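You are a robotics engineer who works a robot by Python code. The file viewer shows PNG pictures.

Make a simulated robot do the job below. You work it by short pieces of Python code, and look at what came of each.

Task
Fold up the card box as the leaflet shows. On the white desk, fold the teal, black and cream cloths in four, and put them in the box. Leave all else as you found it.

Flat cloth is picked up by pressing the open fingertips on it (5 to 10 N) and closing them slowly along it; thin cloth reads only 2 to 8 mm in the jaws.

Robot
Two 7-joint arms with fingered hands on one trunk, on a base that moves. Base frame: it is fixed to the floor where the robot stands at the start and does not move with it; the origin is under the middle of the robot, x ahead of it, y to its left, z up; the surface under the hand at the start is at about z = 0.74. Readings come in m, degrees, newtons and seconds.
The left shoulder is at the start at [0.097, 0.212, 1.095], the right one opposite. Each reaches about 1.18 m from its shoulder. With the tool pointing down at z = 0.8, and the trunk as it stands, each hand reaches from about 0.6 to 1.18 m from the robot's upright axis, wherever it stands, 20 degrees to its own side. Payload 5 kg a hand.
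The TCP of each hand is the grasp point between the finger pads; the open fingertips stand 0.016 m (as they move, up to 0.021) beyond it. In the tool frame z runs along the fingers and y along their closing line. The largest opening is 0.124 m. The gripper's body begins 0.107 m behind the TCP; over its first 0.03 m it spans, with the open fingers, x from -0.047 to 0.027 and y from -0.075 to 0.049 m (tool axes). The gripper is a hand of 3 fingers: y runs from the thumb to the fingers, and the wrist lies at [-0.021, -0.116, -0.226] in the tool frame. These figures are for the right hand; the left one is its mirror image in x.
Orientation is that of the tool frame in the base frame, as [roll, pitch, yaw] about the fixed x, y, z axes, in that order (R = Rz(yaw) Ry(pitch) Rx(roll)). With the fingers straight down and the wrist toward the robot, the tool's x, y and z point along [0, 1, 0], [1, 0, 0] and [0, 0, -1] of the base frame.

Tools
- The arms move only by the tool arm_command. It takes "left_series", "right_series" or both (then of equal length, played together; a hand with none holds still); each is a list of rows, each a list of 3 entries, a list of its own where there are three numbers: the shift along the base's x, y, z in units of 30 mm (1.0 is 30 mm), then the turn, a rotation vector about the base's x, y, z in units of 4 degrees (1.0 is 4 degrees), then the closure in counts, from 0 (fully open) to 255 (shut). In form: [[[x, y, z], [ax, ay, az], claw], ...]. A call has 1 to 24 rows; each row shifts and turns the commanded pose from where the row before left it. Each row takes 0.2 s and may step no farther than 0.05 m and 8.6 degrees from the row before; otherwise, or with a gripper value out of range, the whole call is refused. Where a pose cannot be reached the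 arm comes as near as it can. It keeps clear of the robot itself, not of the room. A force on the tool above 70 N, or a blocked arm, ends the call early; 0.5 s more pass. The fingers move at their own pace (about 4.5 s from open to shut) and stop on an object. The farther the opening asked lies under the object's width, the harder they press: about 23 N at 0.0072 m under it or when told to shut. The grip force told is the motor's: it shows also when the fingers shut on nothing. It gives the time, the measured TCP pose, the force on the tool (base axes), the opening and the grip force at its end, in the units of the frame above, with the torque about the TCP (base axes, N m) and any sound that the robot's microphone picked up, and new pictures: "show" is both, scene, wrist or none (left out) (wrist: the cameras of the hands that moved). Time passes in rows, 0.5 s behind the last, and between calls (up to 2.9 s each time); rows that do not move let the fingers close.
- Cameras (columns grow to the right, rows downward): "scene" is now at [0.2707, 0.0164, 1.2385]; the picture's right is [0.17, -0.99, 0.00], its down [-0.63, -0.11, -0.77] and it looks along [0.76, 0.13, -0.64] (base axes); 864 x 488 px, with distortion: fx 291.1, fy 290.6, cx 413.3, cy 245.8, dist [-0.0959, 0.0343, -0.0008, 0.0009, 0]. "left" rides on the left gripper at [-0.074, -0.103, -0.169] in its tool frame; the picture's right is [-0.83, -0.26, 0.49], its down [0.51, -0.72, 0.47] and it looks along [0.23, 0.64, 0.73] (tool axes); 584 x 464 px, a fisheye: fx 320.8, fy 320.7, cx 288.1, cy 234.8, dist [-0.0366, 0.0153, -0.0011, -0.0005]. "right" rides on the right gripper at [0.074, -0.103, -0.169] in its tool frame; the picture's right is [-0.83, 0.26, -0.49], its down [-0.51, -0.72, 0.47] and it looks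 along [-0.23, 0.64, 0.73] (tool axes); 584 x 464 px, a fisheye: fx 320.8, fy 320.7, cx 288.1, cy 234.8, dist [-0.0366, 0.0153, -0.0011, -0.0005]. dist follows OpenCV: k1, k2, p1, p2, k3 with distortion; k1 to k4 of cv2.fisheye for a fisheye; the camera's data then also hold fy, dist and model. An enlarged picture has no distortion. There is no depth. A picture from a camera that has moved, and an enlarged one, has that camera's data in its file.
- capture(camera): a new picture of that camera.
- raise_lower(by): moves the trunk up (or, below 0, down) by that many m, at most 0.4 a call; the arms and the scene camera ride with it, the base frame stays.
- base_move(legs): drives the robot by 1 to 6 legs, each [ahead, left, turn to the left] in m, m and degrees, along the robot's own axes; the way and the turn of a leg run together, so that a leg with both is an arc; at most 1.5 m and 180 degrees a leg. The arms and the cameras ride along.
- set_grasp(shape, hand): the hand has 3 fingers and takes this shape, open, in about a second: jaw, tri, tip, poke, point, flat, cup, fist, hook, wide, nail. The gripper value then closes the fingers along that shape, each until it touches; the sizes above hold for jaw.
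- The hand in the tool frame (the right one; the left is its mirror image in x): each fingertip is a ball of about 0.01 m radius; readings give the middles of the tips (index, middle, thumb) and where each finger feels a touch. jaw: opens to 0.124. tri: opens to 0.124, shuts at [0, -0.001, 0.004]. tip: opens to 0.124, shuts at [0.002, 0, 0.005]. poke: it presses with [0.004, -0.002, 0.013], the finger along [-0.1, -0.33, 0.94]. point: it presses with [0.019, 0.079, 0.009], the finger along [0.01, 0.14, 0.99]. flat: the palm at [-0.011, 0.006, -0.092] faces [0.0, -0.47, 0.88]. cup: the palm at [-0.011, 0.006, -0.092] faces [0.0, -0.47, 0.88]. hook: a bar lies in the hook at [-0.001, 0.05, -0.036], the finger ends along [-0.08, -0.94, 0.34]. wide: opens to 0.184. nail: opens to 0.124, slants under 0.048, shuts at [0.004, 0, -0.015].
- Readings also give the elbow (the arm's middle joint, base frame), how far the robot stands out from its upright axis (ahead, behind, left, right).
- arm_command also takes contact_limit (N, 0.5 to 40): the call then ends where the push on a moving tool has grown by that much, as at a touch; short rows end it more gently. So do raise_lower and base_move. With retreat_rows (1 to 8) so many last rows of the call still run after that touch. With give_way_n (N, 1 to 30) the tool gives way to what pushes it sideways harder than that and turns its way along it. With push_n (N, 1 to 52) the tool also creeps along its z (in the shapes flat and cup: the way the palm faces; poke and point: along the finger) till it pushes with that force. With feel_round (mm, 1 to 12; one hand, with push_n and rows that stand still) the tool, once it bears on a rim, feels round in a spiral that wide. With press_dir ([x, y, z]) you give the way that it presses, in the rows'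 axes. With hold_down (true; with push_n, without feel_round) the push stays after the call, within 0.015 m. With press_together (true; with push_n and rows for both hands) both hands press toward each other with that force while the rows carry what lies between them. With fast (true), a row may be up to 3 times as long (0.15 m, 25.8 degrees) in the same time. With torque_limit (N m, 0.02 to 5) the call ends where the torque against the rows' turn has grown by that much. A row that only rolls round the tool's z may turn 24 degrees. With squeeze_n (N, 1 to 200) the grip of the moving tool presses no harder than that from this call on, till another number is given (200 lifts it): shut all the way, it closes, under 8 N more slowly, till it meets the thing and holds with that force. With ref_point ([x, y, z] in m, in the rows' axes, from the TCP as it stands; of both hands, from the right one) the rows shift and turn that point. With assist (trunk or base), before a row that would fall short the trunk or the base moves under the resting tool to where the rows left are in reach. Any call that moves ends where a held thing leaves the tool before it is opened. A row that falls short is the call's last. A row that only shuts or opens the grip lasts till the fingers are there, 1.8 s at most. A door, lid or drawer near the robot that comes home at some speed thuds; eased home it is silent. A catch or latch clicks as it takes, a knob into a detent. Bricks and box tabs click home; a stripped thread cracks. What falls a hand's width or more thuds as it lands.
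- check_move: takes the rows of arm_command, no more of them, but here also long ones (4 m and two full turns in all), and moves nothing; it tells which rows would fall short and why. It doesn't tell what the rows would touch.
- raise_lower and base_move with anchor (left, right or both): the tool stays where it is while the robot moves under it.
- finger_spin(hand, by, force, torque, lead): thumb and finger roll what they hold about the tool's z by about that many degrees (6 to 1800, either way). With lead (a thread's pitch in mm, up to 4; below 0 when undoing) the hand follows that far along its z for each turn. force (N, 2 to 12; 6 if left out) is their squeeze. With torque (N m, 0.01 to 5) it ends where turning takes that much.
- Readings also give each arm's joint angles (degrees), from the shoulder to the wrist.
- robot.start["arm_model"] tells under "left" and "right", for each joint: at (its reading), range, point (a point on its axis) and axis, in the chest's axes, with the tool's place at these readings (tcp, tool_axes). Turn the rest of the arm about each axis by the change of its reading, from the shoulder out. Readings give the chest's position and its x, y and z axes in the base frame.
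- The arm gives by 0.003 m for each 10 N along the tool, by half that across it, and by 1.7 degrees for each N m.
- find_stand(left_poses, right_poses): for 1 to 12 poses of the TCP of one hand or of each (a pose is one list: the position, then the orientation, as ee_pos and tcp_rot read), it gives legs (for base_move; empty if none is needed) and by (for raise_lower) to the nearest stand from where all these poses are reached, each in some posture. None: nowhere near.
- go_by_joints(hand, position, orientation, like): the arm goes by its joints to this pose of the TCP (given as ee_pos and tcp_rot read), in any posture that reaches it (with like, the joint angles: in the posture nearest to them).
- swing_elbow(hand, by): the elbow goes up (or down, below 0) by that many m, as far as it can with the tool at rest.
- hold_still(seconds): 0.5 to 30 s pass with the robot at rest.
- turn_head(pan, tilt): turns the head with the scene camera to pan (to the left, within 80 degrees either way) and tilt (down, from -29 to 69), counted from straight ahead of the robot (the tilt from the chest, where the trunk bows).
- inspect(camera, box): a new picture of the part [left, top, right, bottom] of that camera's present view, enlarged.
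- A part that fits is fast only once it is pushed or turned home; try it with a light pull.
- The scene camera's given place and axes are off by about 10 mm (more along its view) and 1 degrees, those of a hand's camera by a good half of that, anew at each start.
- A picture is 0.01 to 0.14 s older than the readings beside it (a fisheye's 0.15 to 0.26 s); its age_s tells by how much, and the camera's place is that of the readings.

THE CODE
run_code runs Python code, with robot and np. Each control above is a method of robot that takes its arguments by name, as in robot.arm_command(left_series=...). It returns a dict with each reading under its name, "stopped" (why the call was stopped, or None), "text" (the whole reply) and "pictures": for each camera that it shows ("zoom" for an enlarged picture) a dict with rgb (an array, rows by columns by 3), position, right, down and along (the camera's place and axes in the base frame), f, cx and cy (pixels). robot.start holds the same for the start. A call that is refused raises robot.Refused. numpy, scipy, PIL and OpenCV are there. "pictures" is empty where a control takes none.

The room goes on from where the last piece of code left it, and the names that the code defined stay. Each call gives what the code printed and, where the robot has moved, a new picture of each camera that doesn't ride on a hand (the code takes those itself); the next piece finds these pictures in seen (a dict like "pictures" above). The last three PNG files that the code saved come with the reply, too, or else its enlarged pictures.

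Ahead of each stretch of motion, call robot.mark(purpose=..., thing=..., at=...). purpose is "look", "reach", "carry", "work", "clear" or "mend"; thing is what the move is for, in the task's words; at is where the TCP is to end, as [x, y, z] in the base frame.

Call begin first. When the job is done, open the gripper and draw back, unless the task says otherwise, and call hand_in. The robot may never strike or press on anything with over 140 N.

Request:
begin()

```text
The code runs in /workdir/runs/start0.
clock: 0.0
left_ee_pos: [0.6722, 0.1918, 1.1116]
left_tcp_rot: [-179.5, -0.3, 90.1]
left_force: [0.0, 0.0, 0.0]
left_moment: [0.0, 0.0, 0.0]
left_opening: 0.1239
left_grasp_force: 0.0
left_shape: jaw
left_fingertips: [[-0.0094, 0.071, 0.0045], [0.0162, 0.0706, 0.0051], [0.0003, -0.072, 0.0009]]
left_joint angles: [134.1, 54.3, -66.5, 120.3, 76.0, -98.2, 61.5]
left_elbow: [0.3969, 0.5809, 1.1538]
right_ee_pos: [0.6689, -0.3751, 1.1859]
right_tcp_rot: [179.6, 0.0, 89.9]
right_force: [0.0, 0.0, 0.0]
right_moment: [0.0, 0.0, 0.0]
right_opening: 0.1237
right_grasp_force: 0.0
right_shape: jaw
right_fingertips: [[0.0089, 0.0702, 0.0037], [-0.0161, 0.072, 0.0049], [-0.0003, -0.072, 0.0024]]
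right_joint angles: [27.8, 122.2, 28.3, 110.7, 104.8, -63.0, 37.0]
right_elbow: [0.1662, -0.6082, 1.3569]
trunk travel left (down, up): [-0.284, 0.279]
robot x, y, heading: [0.0002, 0.001, -0.1]
stands out: [0.77, 0.3, 0.67, 0.7]
chest position: [0.0811, 0.0, 1.1068]
chest axes: [[0.8118, 0.0, -0.5839], [-0.0001, 1.0, 0.0], [0.5839, 0.0, 0.8118]]
head pan, tilt: [9.7, 39.9]
at 0 s; pictures: scene
```

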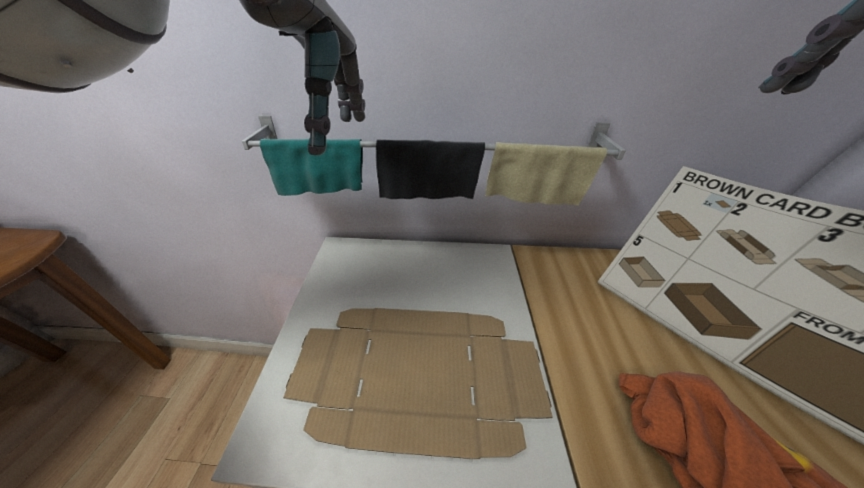

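```python
import numpy as np, json
from PIL import Image
print(robot.start.keys())
print(robot.start['arm_model'])
p=robot.start['pictures']['scene']
print({k:(v if k!='rgb' else v.shape) for k,v in p.items()})
r=robot.inspect(camera='scene',box=[590,150,864,420])
print(r['text'])
r=robot.inspect(camera='scene',box=[260,280,580,480])
r=robot.inspect(camera='scene',box=[220,90,650,240])
```

```text
dict_keys(['stopped', 'text', 'clock', 'left_ee_pos', 'left_tcp_rot', 'left_force', 'left_moment', 'left_opening', 'left_grasp_force', 'left_shape', 'left_fingertips', 'left_joint angles', 'left_elbow', 'right_ee_pos', 'right_tcp_rot', 'right_force', 'right_moment', 'right_opening', 'right_grasp_force', 'right_shape', 'right_fingertips', 'right_joint angles', 'right_elbow', 'trunk travel left (down, up)', 'robot x, y, heading', 'stands out', 'chest position', 'chest axes', 'head pan, tilt', 'pictures', 'arm_model'])
{'left': {'at': [134.07, 54.34, -66.49, 120.3, 76.01, -98.2, 61.51], 'range': [[-66.0, 170.0], [-23.0, 147.0], [-147.0, 147.0], [2.0, 144.0], [-164.0, 164.0], [-115.0, 115.0], [-172.0, 172.0]], 'point': [[0.02, 0.1279, 0.0], [0.02, 0.2117, 0.0], [0.0801, 0.3283, 0.0582], [0.2296, 0.5812, 0.2229], [0.2489, 0.4736, 0.3193], [0.2523, 0.2119, 0.4666], [0.3047, 0.2122, 0.4498]], 'axis': [[0.0, -1.0, 0.0], [-0.6956, 0.0, 0.7184], [-0.4188, -0.8125, -0.4055], [0.8707, -0.2325, -0.4334], [-0.0114, 0.8715, -0.4903], [-0.2666, -0.4753, -0.8385], [-0.9523, -0.0044, 0.3052]], 'slides': [False, False, False, False, False, False, False], 'tcp': [0.477, 0.1917, 0.3491], 'tool_axes': [[-0.0036, 1.0, 0.0031], [0.8169, 0.0011, 0.5768], [0.5768, 0.0046, -0.8169]]}, 'right': {'at': [27.8, 122.19, 28.34, 110.69, 104.8, -63.02, 37.02], 'range': [[-66.0, 170.0], [-23.0, 147.0], [-147.0,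 147.0], [2.0, 144.0], [-164.0, 164.0], [-115.0, 115.0], [-172.0, 172.0]], 'point': [[0.02, -0.128, 0.0], [0.02, -0.2117, 0.0], [-0.0157, -0.3332, 0.0676], [-0.0776, -0.6075, 0.2529], [0.0121, -0.5571, 0.3562], [0.2045, -0.3962, 0.5213], [0.2572, -0.3963, 0.5054]], 'axis': [[0.0, -1.0, 0.0], [-0.8846, 0.0, -0.4664], [-0.2484, -0.8463, 0.4712], [-0.7673, 0.4689, 0.4375], [0.6409, 0.5356, 0.5499], [0.1733, -0.7989, 0.576], [0.9572, -0.0011, -0.2895]], 'slides': [False, False, False, False, False, False, False], 'tcp': [0.4311, -0.3751, 0.4076], 'tool_axes': [[0.0013, 1.0, 0.0003], [0.8073, -0.0012, 0.5902], [0.5902, -0.0005, -0.8073]]}}
{'position': array([0.2707, 0.0164, 1.2385]), 'right': array([ 0.1692, -0.9856,  0.    ]), 'down': array([-0.632 , -0.1085, -0.7674]), 'along': array([ 0.7563,  0.1299, -0.6412]), 'f': 291.1, 'cx': 413.3, 'cy': 245.8, 'fy': 290.6, 'dist': array([-0.0959,  0.0343, -0.0008,  0.0009,  0.    ]), 'model': 'radial', 'age_s': 0.099, 'rgb': (488, 864, 3)}
1.68 times; it has an f, cx and cy of its own
at 0 s; pictures: 002_zoom.png, 003_zoom.png, 004_zoom.png
```

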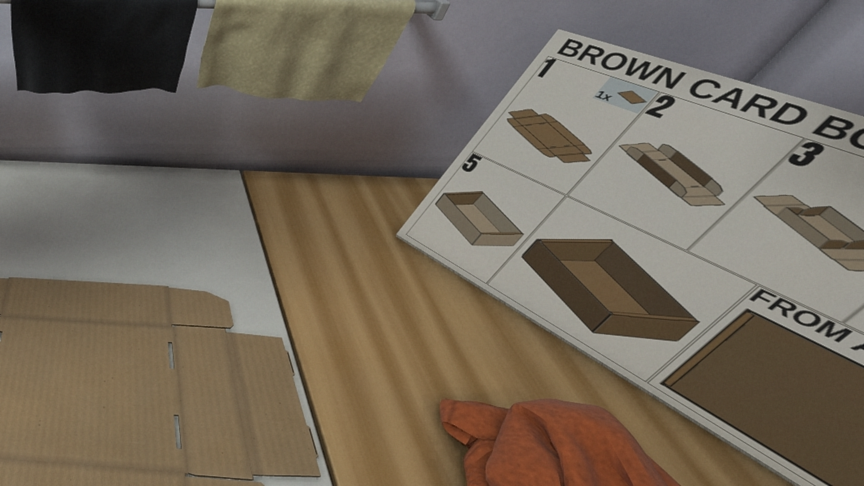

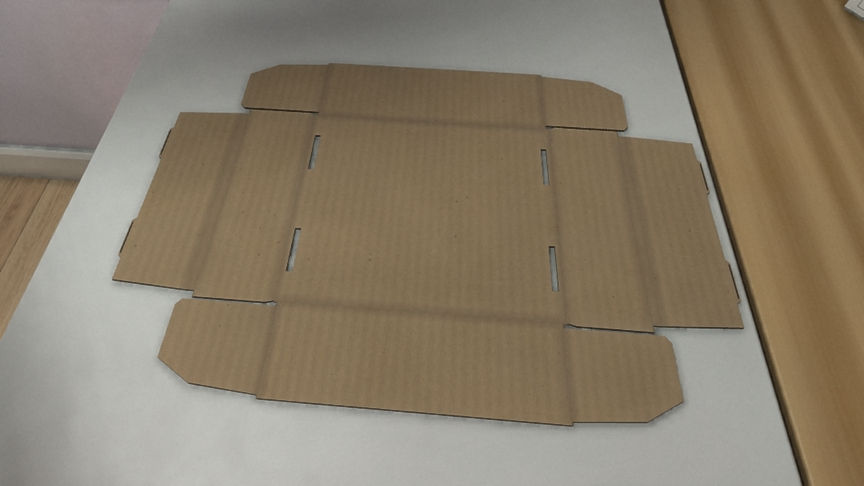

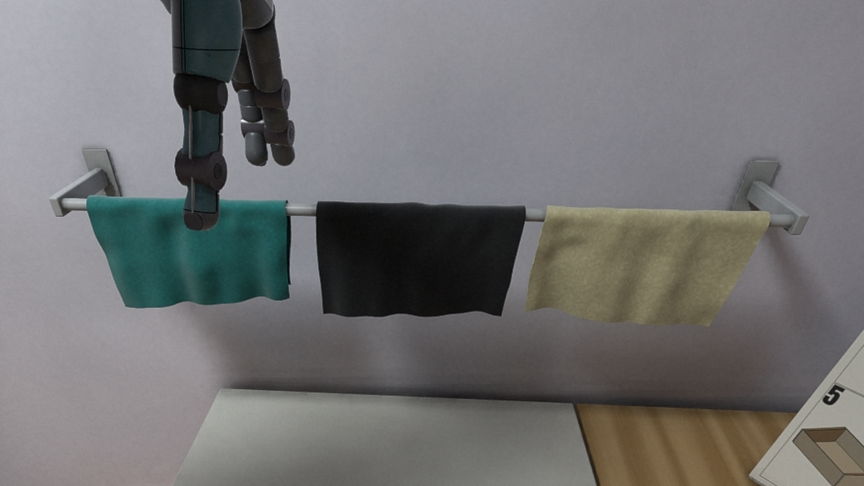

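```python
s0=robot.capture(camera='scene')['pictures']['scene']
l0=robot.capture(camera='left')['pictures']['left']
r0=robot.capture(camera='right')['pictures']['right']
Image.fromarray(np.hstack([l0['rgb'],r0['rgb']])).save('hands.png')
zb0=robot.inspect(camera='scene',box=[260,280,580,480])['pictures']['zoom']
zr0=robot.inspect(camera='scene',box=[220,90,650,240])['pictures']['zoom']
robot.mark(purpose='look',thing='leaflet',at=[0.67,-0.375,1.186])
r=robot.turn_head(pan=-42,tilt=40)
print(r['text'])
```

```text
clock: 1.6
left_ee_pos: [0.6722, 0.1918, 1.1117]
left_tcp_rot: [-179.5, -0.3, 90.1]
left_force: [-0.1, -0.1, 0.0]
left_moment: [0.02, -0.01, 0.01]
left_opening: 0.1239
left_grasp_force: 0.0
left_shape: jaw
left_fingertips: [[-0.0094, 0.071, 0.0045], [0.0162, 0.0706, 0.0051], [0.0003, -0.072, 0.0009]]
left_joint angles: [134.1, 54.3, -66.5, 120.3, 76.0, -98.2, 61.5]
left_elbow: [0.3969, 0.5809, 1.1538]
right_ee_pos: [0.6689, -0.3751, 1.1859]
right_tcp_rot: [179.6, 0.0, 89.9]
right_force: [-0.1, -0.1, 0.0]
right_moment: [0.01, -0.01, 0.0]
right_opening: 0.1237
right_grasp_force: 0.0
right_shape: jaw
right_fingertips: [[0.0089, 0.0702, 0.0037], [-0.0161, 0.072, 0.0049], [-0.0003, -0.072, 0.0024]]
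right_joint angles: [27.8, 122.2, 28.3, 110.7, 104.8, -63.0, 37.0]
right_elbow: [0.1662, -0.6082, 1.3569]
trunk travel left (down, up): [-0.284, 0.279]
robot x, y, heading: [0.0002, 0.001, -0.1]
stands out: [0.77, 0.3, 0.67, 0.7]
chest position: [0.0811, 0.0, 1.1068]
chest axes: [[0.8118, 0.0, -0.5839], [-0.0001, 1.0, 0.0], [0.5839, 0.0, 0.8118]]
head pan, tilt: [-42.0, 39.9]
at 2 s; pictures: scene, hands.png
```

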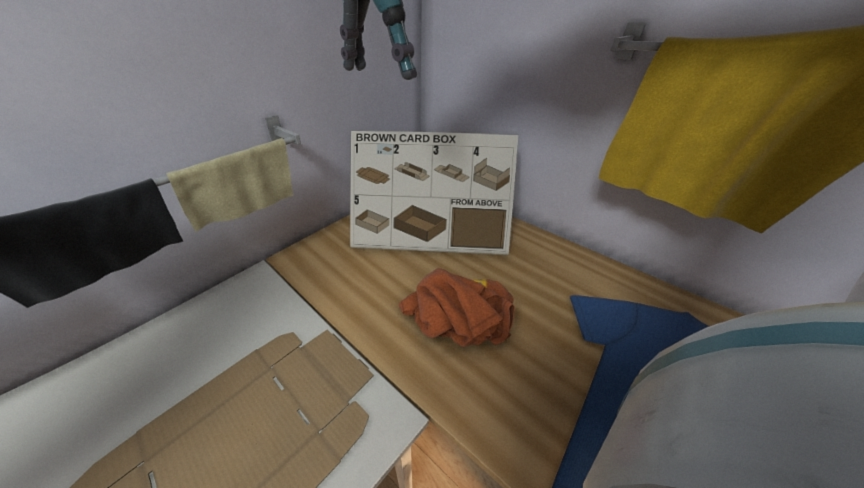

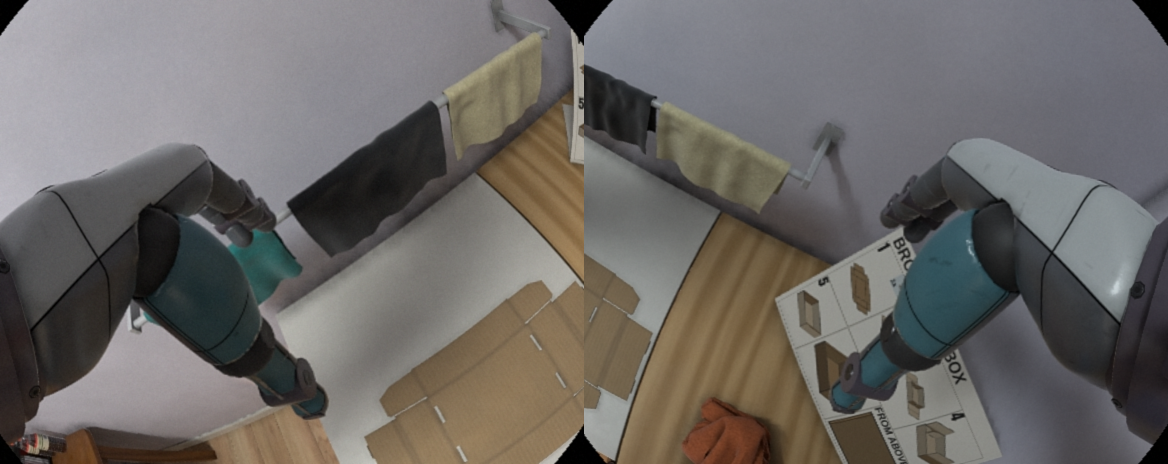

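```python
s1=seen['scene']
r=robot.inspect(camera='scene',box=[340,125,530,260]);print(r['text'])
r=robot.inspect(camera='scene',box=[385,140,520,200]);print(r['text'])
r=robot.inspect(camera='scene',box=[345,190,515,255]);print(r['text'])
```

```text
3.50 times; it has an f, cx and cy of its own
6.27 times; it has an f, cx and cy of its own
5.02 times; it has an f, cx and cy of its own
at 2 s; pictures: 012_zoom.png, 013_zoom.png, 014_zoom.png
```

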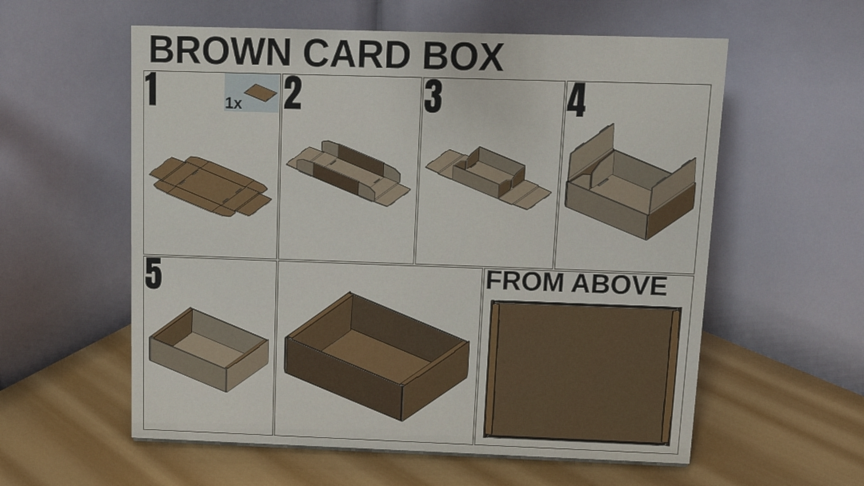

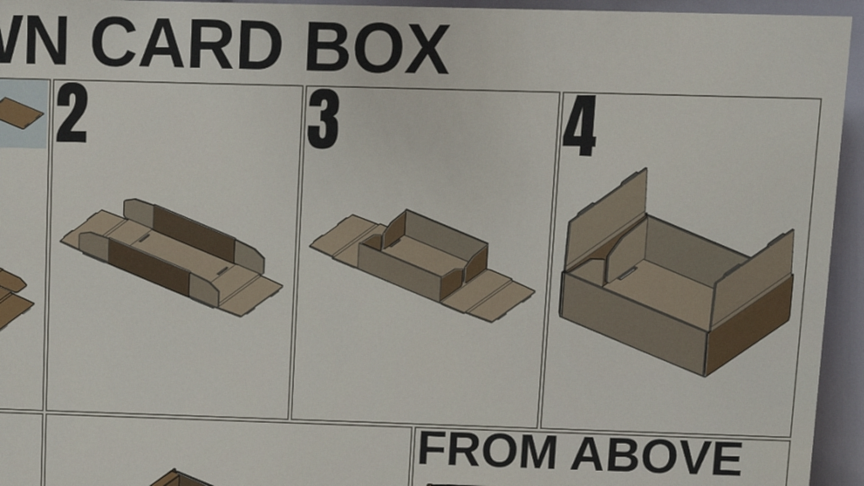

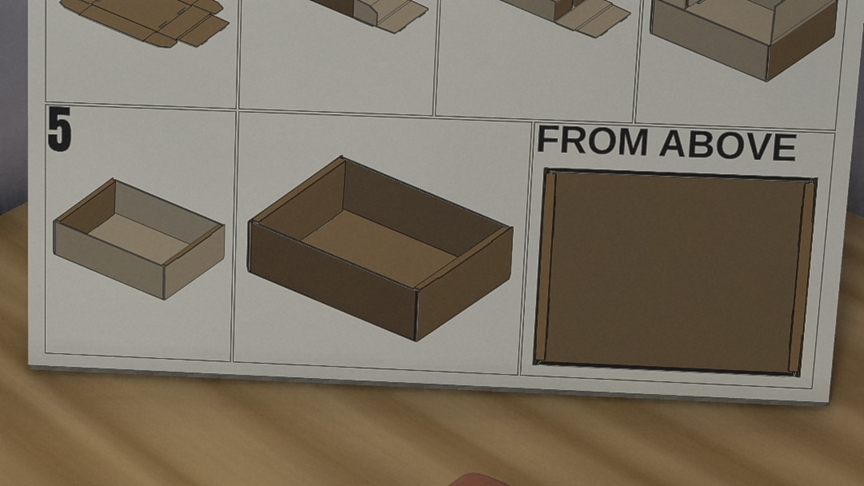

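```python
import cv2
from scipy.spatial.transform import Rotation as Rot
np.set_printoptions(precision=4,suppress=True,linewidth=160)
def ray(p,u,v):
    f=p['f'];fy=p.get('fy',f)
    K=np.array([[f,0,p['cx']],[0,fy,p['cy']],[0,0,1.]])
    d=p.get('dist',None)
    pt=np.array([[[u,v]]],float)
    if d is None or p.get('model') is None:
        x,y=(u-p['cx'])/f,(v-p['cy'])/fy
    elif p['model']=='radial':
        x,y=cv2.undistortPointsIter(pt,K,np.array(d,float),None,None,(3,100,1e-10))[0,0]
    else:
        x,y=cv2.fisheye.undistortPoints(pt,K,np.array(d,float)[:4].reshape(4,1))[0,0]
    r=x*np.array(p['right'])+y*np.array(p['down'])+np.array(p['along'])
    return np.array(p['position']),r/np.linalg.norm(r)
def onz(p,u,v,z):
    o,r=ray(p,u,v);return o+r*(z-o[2])/r[2]
def onplane(p,u,v,P,n):
    o,r=ray(p,u,v);return o+r*np.dot(np.array(P)-o,n)/np.dot(r,n)
def proj(p,X):
    X=np.atleast_2d(np.array(X,float))-np.array(p['position'])
    C=np.stack([X@p['right'],X@p['down'],X@p['along']],1)
    f=p['f'];fy=p.get('fy',f)
    K=np.array([[f,0,p['cx']],[0,fy,p['cy']],[0,0,1.]])
    d=p.get('dist',None)
    if d is None or p.get('model') is None:
        return np.stack([f*C[:,0]/C[:,2]+p['cx'],fy*C[:,1]/C[:,2]+p['cy']],1)
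    if p['model']=='radial':
        return cv2.projectPoints(C,np.zeros(3),np.zeros(3),K,np.array(d,float))[0][:,0]
    rr=np.hypot(C[:,0],C[:,1]);th=np.arctan2(rr,C[:,2]);k=d
    td=th*(1+k[0]*th**2+k[1]*th**4+k[2]*th**6+k[3]*th**8)
    return np.stack([f*td*C[:,0]/rr+p['cx'],fy*td*C[:,1]/rr+p['cy']],1)
def tri(*obs):
    A=np.zeros((3,3));b=np.zeros(3);R=[]
    for p,u,v in obs:
        o,r=ray(p,u,v);M=np.eye(3)-np.outer(r,r);A+=M;b+=M@o;R.append((o,M))
    X=np.linalg.solve(A,b);return X,[round(float(np.linalg.norm(M@(X-o))),4) for o,M in R]
def topview(p,z,x0,x1,y0,y1,res=0.001):
    xs=np.arange(x1,x0,-res);ys=np.arange(y1,y0,-res)
    X,Y=np.meshgrid(xs,ys,indexing='ij')
    uv=proj(p,np.stack([X.ravel(),Y.ravel(),np.full(X.size,z)],1)).reshape(X.shape+(2,)).astype(np.float32)
    im=cv2.remap(p['rgb'],uv[...,0],uv[...,1],cv2.INTER_CUBIC)
    return im
def grid(im,x0,x1,y0,y1,res=0.001,step=0.05):
    im=im.copy()
    for x in np.arange(np.ceil(x0/step)*step,x1,step):
        r=int(round((x1-x)/res));cv2.line(im,(0,r),(12,r),(255,0,0),1);cv2.putText(im,'%.2f'%x,(14,r+4),0,0.4,(255,0,0),1)
        for y in np.arange(np.ceil(y0/step)*step,y1,step):
            c=int(round((y1-y)/res));cv2.drawMarker(im,(c,r),(255,0,0),cv2.MARKER_CROSS,5,1)
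    for y in np.arange(np.ceil(y0/step)*step,y1,step):
        c=int(round((y1-y)/res));cv2.putText(im,'%.2f'%y,(c-15,12),0,0.4,(0,0,255),1)
    return im
def save(im,name): Image.fromarray(im).save(name)
robot.mark(purpose='look',thing='card box',at=[0.67,0.19,1.11])
r=robot.turn_head(pan=5,tilt=52)
s2=r['pictures']['scene']
print({k:v for k,v in s2.items() if k!='rgb'})
print({k:v for k,v in zb0.items() if k!='rgb'})
save(grid(topview(s2,0.74,0.25,1.0,-0.35,0.5),0.25,1.0,-0.35,0.5),'top.png')
```

```text
{'position': array([0.2594, 0.0073, 1.2191]), 'right': array([ 0.0868, -0.9962,  0.    ]), 'down': array([-0.7857, -0.0685, -0.6148]), 'along': array([ 0.6125,  0.0534, -0.7887]), 'f': 291.1, 'cx': 413.3, 'cy': 245.8, 'fy': 290.6, 'dist': array([-0.0959,  0.0343, -0.0008,  0.0009,  0.    ]), 'model': 'radial', 'age_s': 0.079}
{'position': array([0.2707, 0.0164, 1.2385]), 'right': array([ 0.1692, -0.9856,  0.    ]), 'down': array([-0.632 , -0.1085, -0.7674]), 'along': array([ 0.7563,  0.1299, -0.6412]), 'f': 652.2, 'cx': 416.7, 'cy': -76.9, 'age_s': 0.099}
at 3 s; pictures: scene, top.png
```

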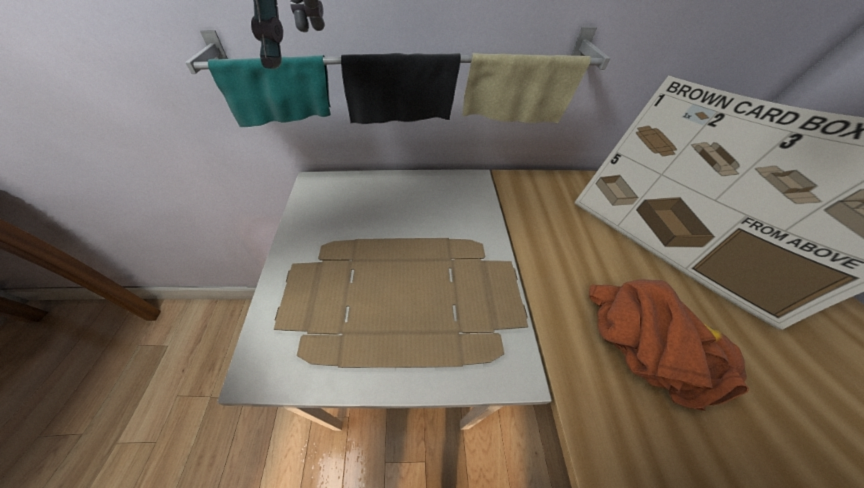

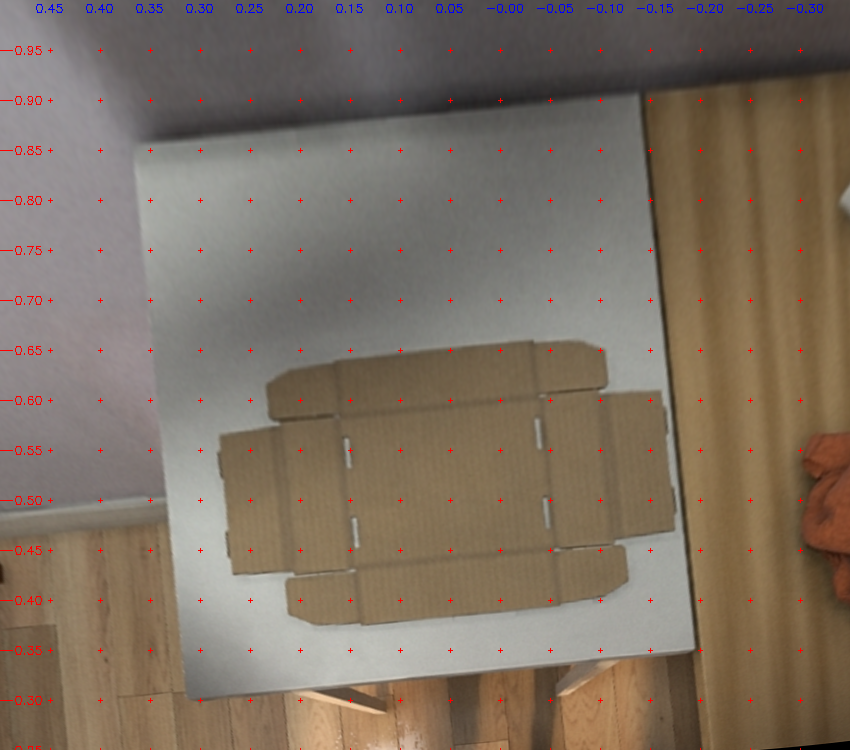

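```python
zb=robot.inspect(camera='scene',box=[260,225,545,385])['pictures']['zoom']
zbl=robot.inspect(camera='scene',box=[265,230,405,375])['pictures']['zoom']
zbr=robot.inspect(camera='scene',box=[400,230,540,375])['pictures']['zoom']
save(grid(topview(zb,0.743,0.34,0.70,-0.2,0.32,0.0004),0.34,0.70,-0.2,0.32,0.0004),'top.png')
zl=robot.inspect(camera='left',box=[350,250,584,464])['pictures']['zoom']
zr=robot.inspect(camera='right',box=[0,230,160,430])['pictures']['zoom']
save(zl['rgb'],'zl.png');save(zr['rgb'],'zr.png')
```

```text
at 3 s; pictures: top.png, zl.png, zr.png
```

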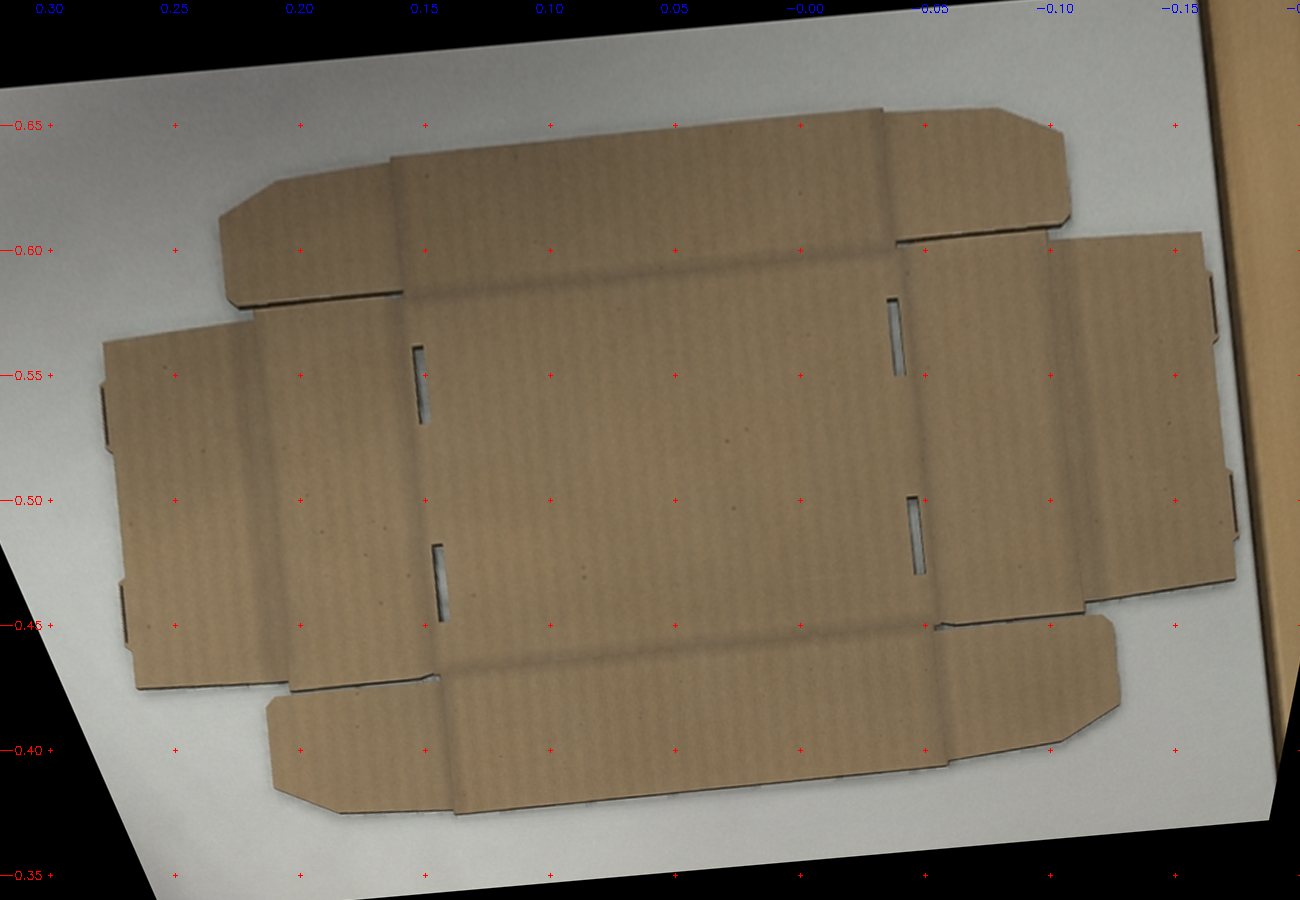

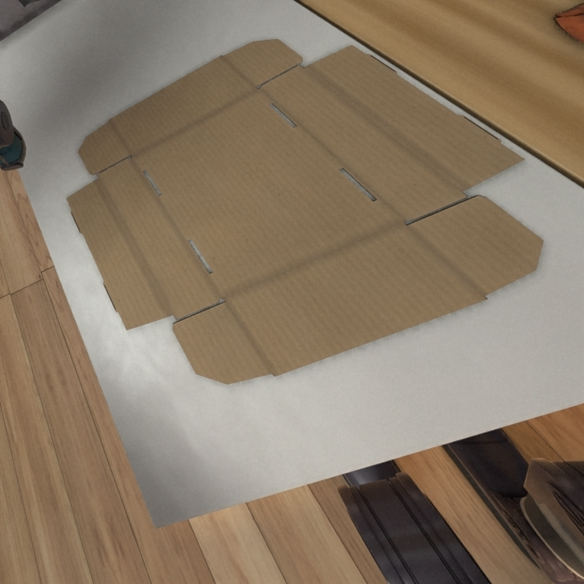

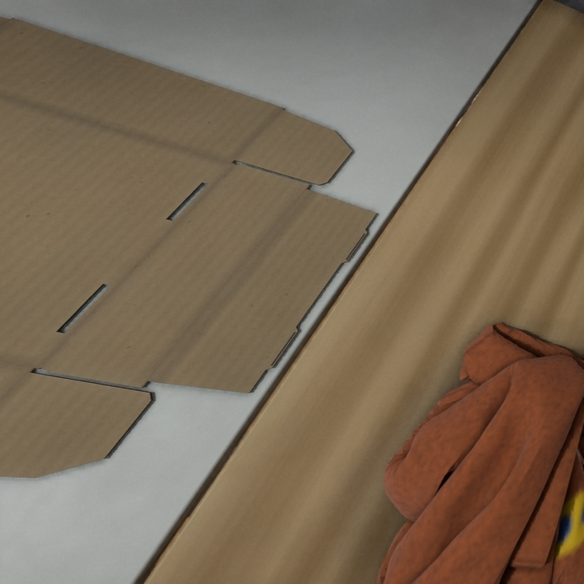

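```python
a=robot.inspect(camera='scene',box=[235,0,345,80])['pictures']['zoom']
b=robot.inspect(camera='left',box=[170,150,340,430])['pictures']['zoom']
c=robot.inspect(camera='scene',box=[285,315,395,380])['pictures']['zoom']
save(a['rgb'],'a.png');save(b['rgb'],'b.png');save(c['rgb'],'c.png')
print(robot.find_stand(left_poses=[[0.515,0.06,0.76,180,0,90],[0.5,0.28,0.76,180,0,90]],right_poses=[[0.37,0.04,0.76,180,0,90],[0.67,0.06,0.76,180,0,90],[0.54,-0.18,0.76,180,0,90]]))
# triangulate a few points between scene & hand cameras
print(tri((zb0,744,327),(zl,523,158),(zr,252,391)))
print(tri((zb0,693,144),(zl,351,45),(zr,377,213)))
print(tri((zb0,573,425),(zl,487,299)))
print(tri((zb0,112,279),(zl,127,329)))
print(tri((zb0,329,64),(zl,109,120),(zr,12,17)))
print(tri((zb0,541,75),(zl,222,55),(zr,284,107)))
```

```text
{'stopped': None, 'text': 'legs: []\nby: 0.2', 'legs': [], 'by': 0.2, 'pictures': {}}
(array([ 0.4821, -0.18  ,  0.7202]), [0.0048, 0.0034, 0.0065])
(array([ 0.6259, -0.1652,  0.7199]), [0.0054, 0.005, 0.0068])
(array([ 0.4001, -0.0612,  0.7225]), [0.002, 0.002])
(array([0.431 , 0.2748, 0.726 ]), [0.0015, 0.0015])
(array([0.6569, 0.173 , 0.7215]), [0.0042, 0.0059, 0.0088])
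(array([ 0.6778, -0.0323,  0.7221]), [0.0046, 0.0054, 0.0082])
at 3 s; pictures: scene, a.png, b.png, c.png
```

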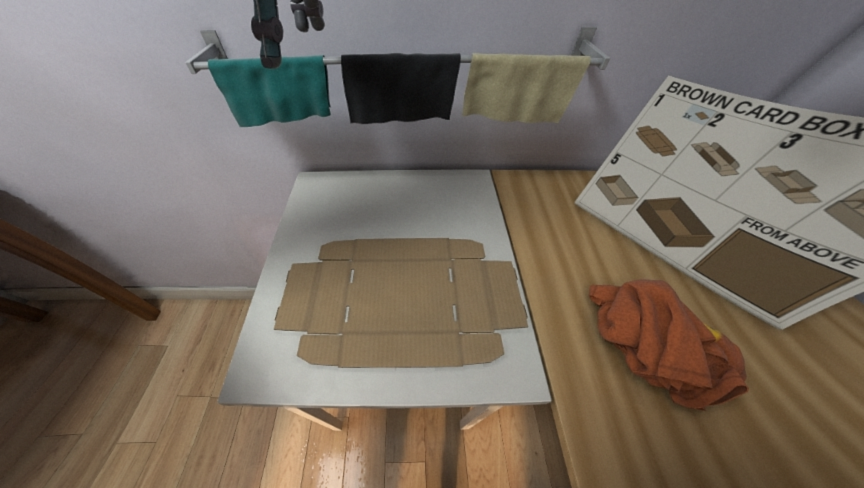

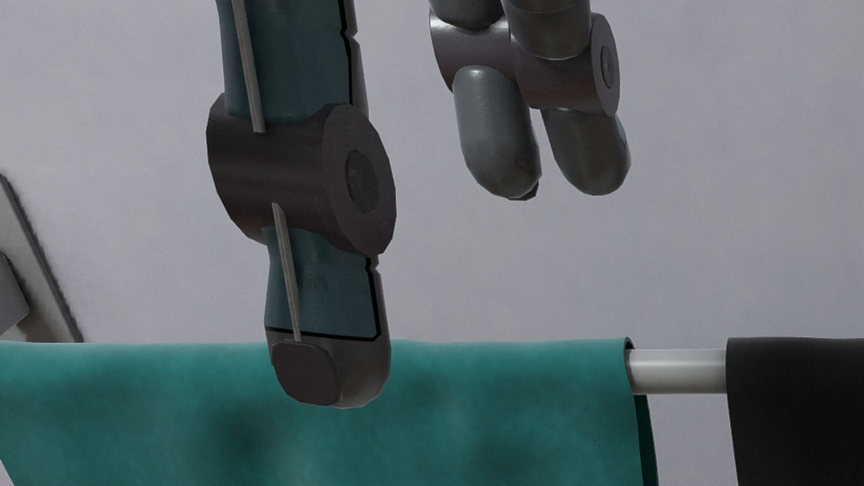

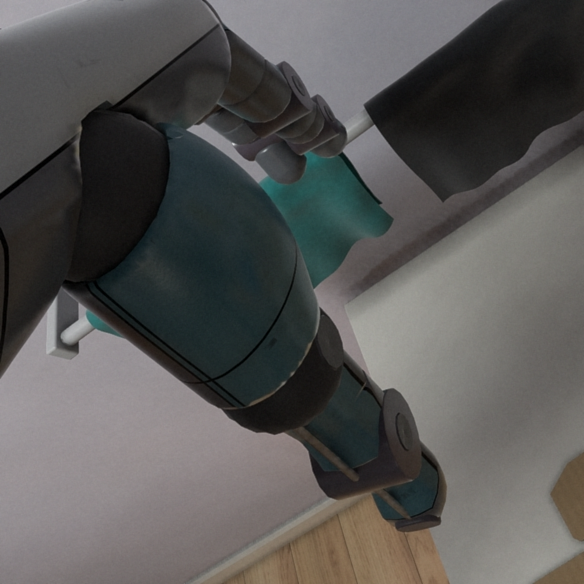

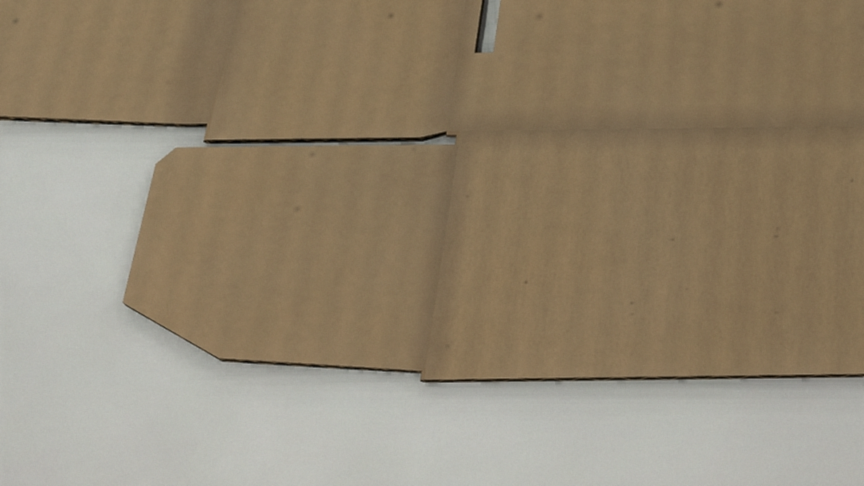

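```python
print({k:v for k,v in zl.items() if k!='rgb'})
print({k:v for k,v in zr.items() if k!='rgb'})
B=(0.34,0.72,-0.22,0.32)
tS=topview(zb,0.725,*B,0.0004);tL=topview(zl,0.725,*B,0.0004);tR=topview(zr,0.725,*B,0.0004)
save(tS,'a.png');save(tL,'b.png');save(tR,'c.png')
```

```text
{'position': array([0.571 , 0.1179, 1.2801]), 'right': array([-0.2648, -0.8281, -0.4942]), 'down': array([-0.7271,  0.5081, -0.4617]), 'along': array([ 0.6335,  0.2372, -0.7366]), 'f': 278.6, 'cx': -13.6, 'cy': -13.6, 'age_s': 0.23}
{'position': array([ 0.5651, -0.3005,  1.353 ]), 'right': array([ 0.2582, -0.8304,  0.4938]), 'down': array([-0.7184, -0.5068, -0.4765]), 'along': array([ 0.6459, -0.2316, -0.7274]), 'f': 465.4, 'cx': 781.3, 'cy': 32.1, 'age_s': 0.181}
at 3 s; pictures: a.png, b.png, c.png
```

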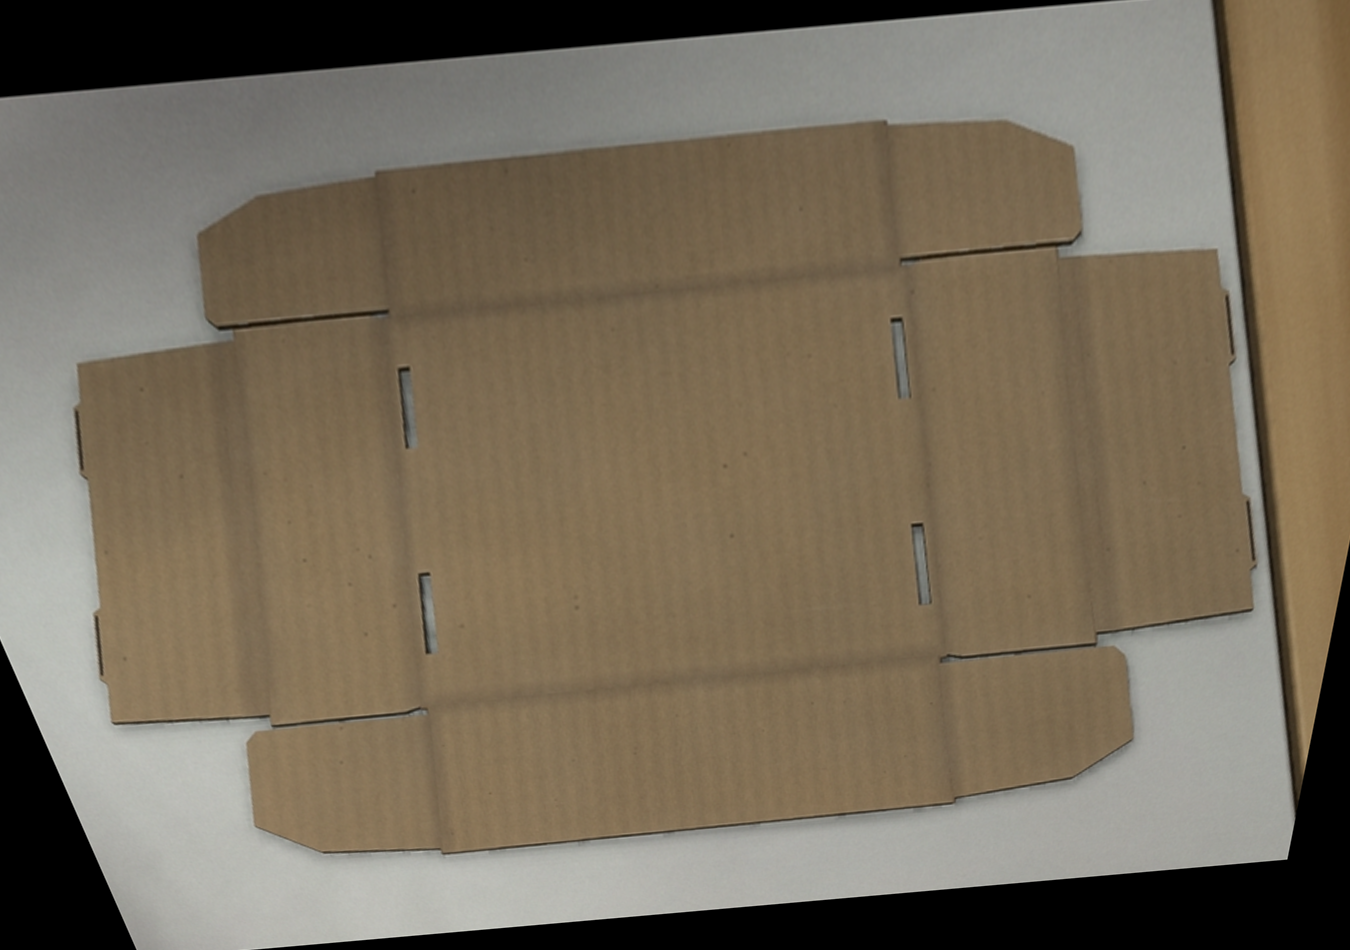

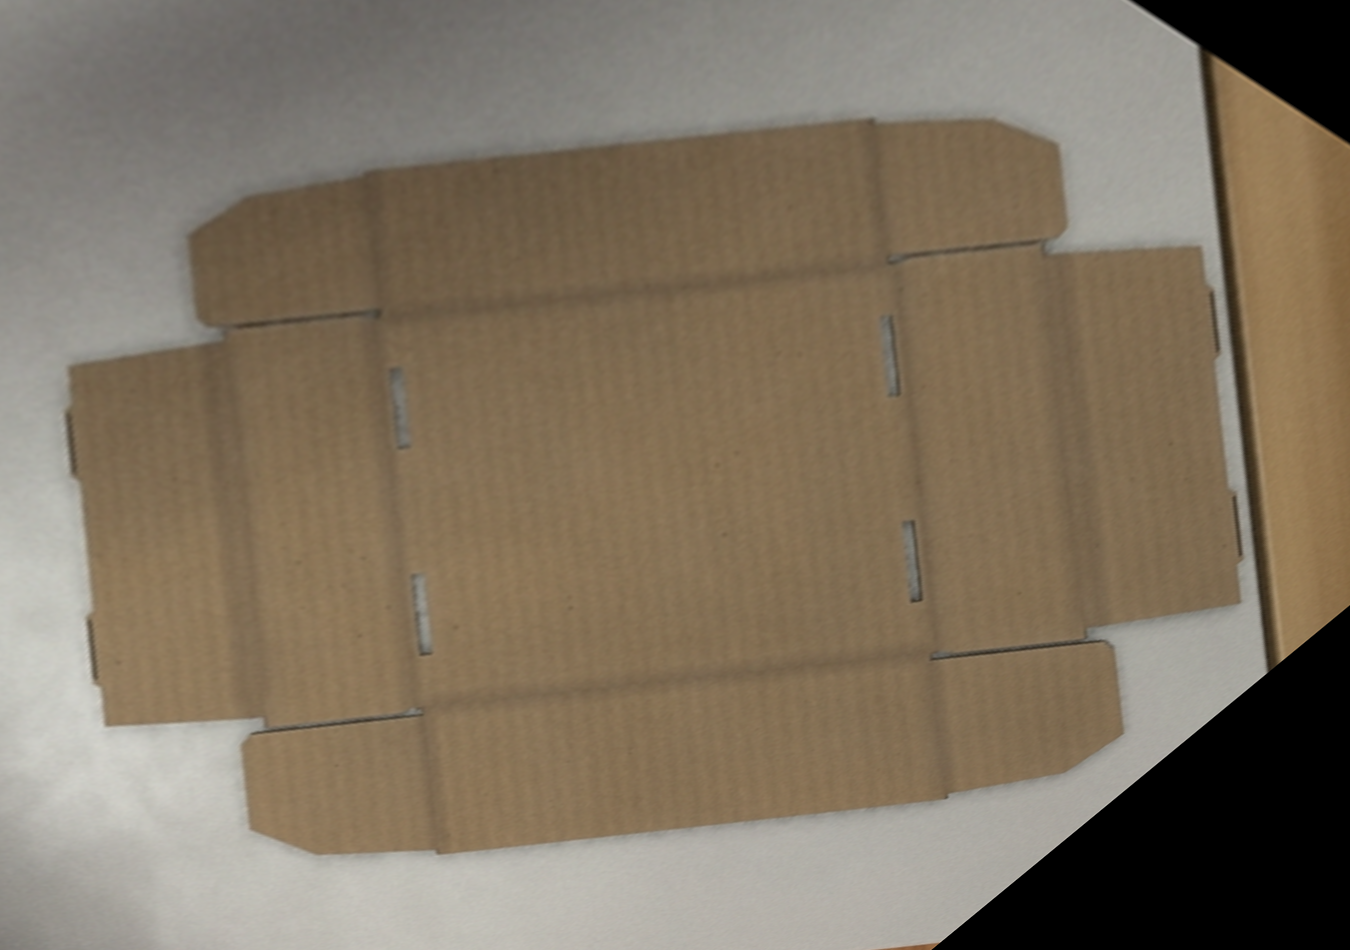

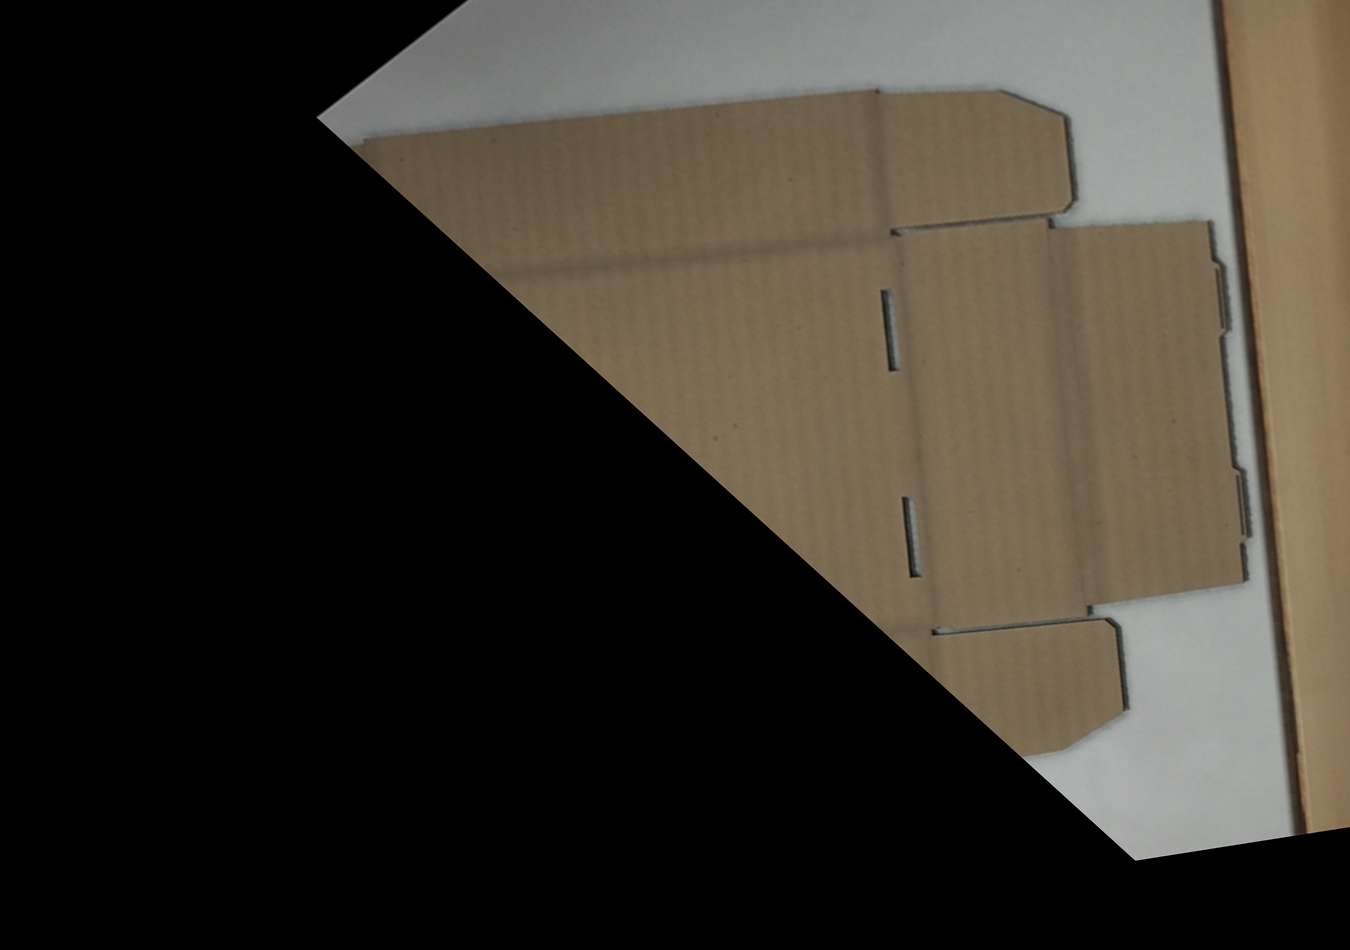

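```python
zc=robot.inspect(camera='scene',box=[180,20,620,180])['pictures']['zoom']
zcl=robot.inspect(camera='left',box=[270,0,584,290])['pictures']['zoom']
zcr=robot.inspect(camera='right',box=[0,40,270,260])['pictures']['zoom']
save(zc['rgb'],'a.png');save(zcl['rgb'],'b.png');save(zcr['rgb'],'c.png')
```

```text
at 3 s; pictures: a.png, b.png, c.png
```

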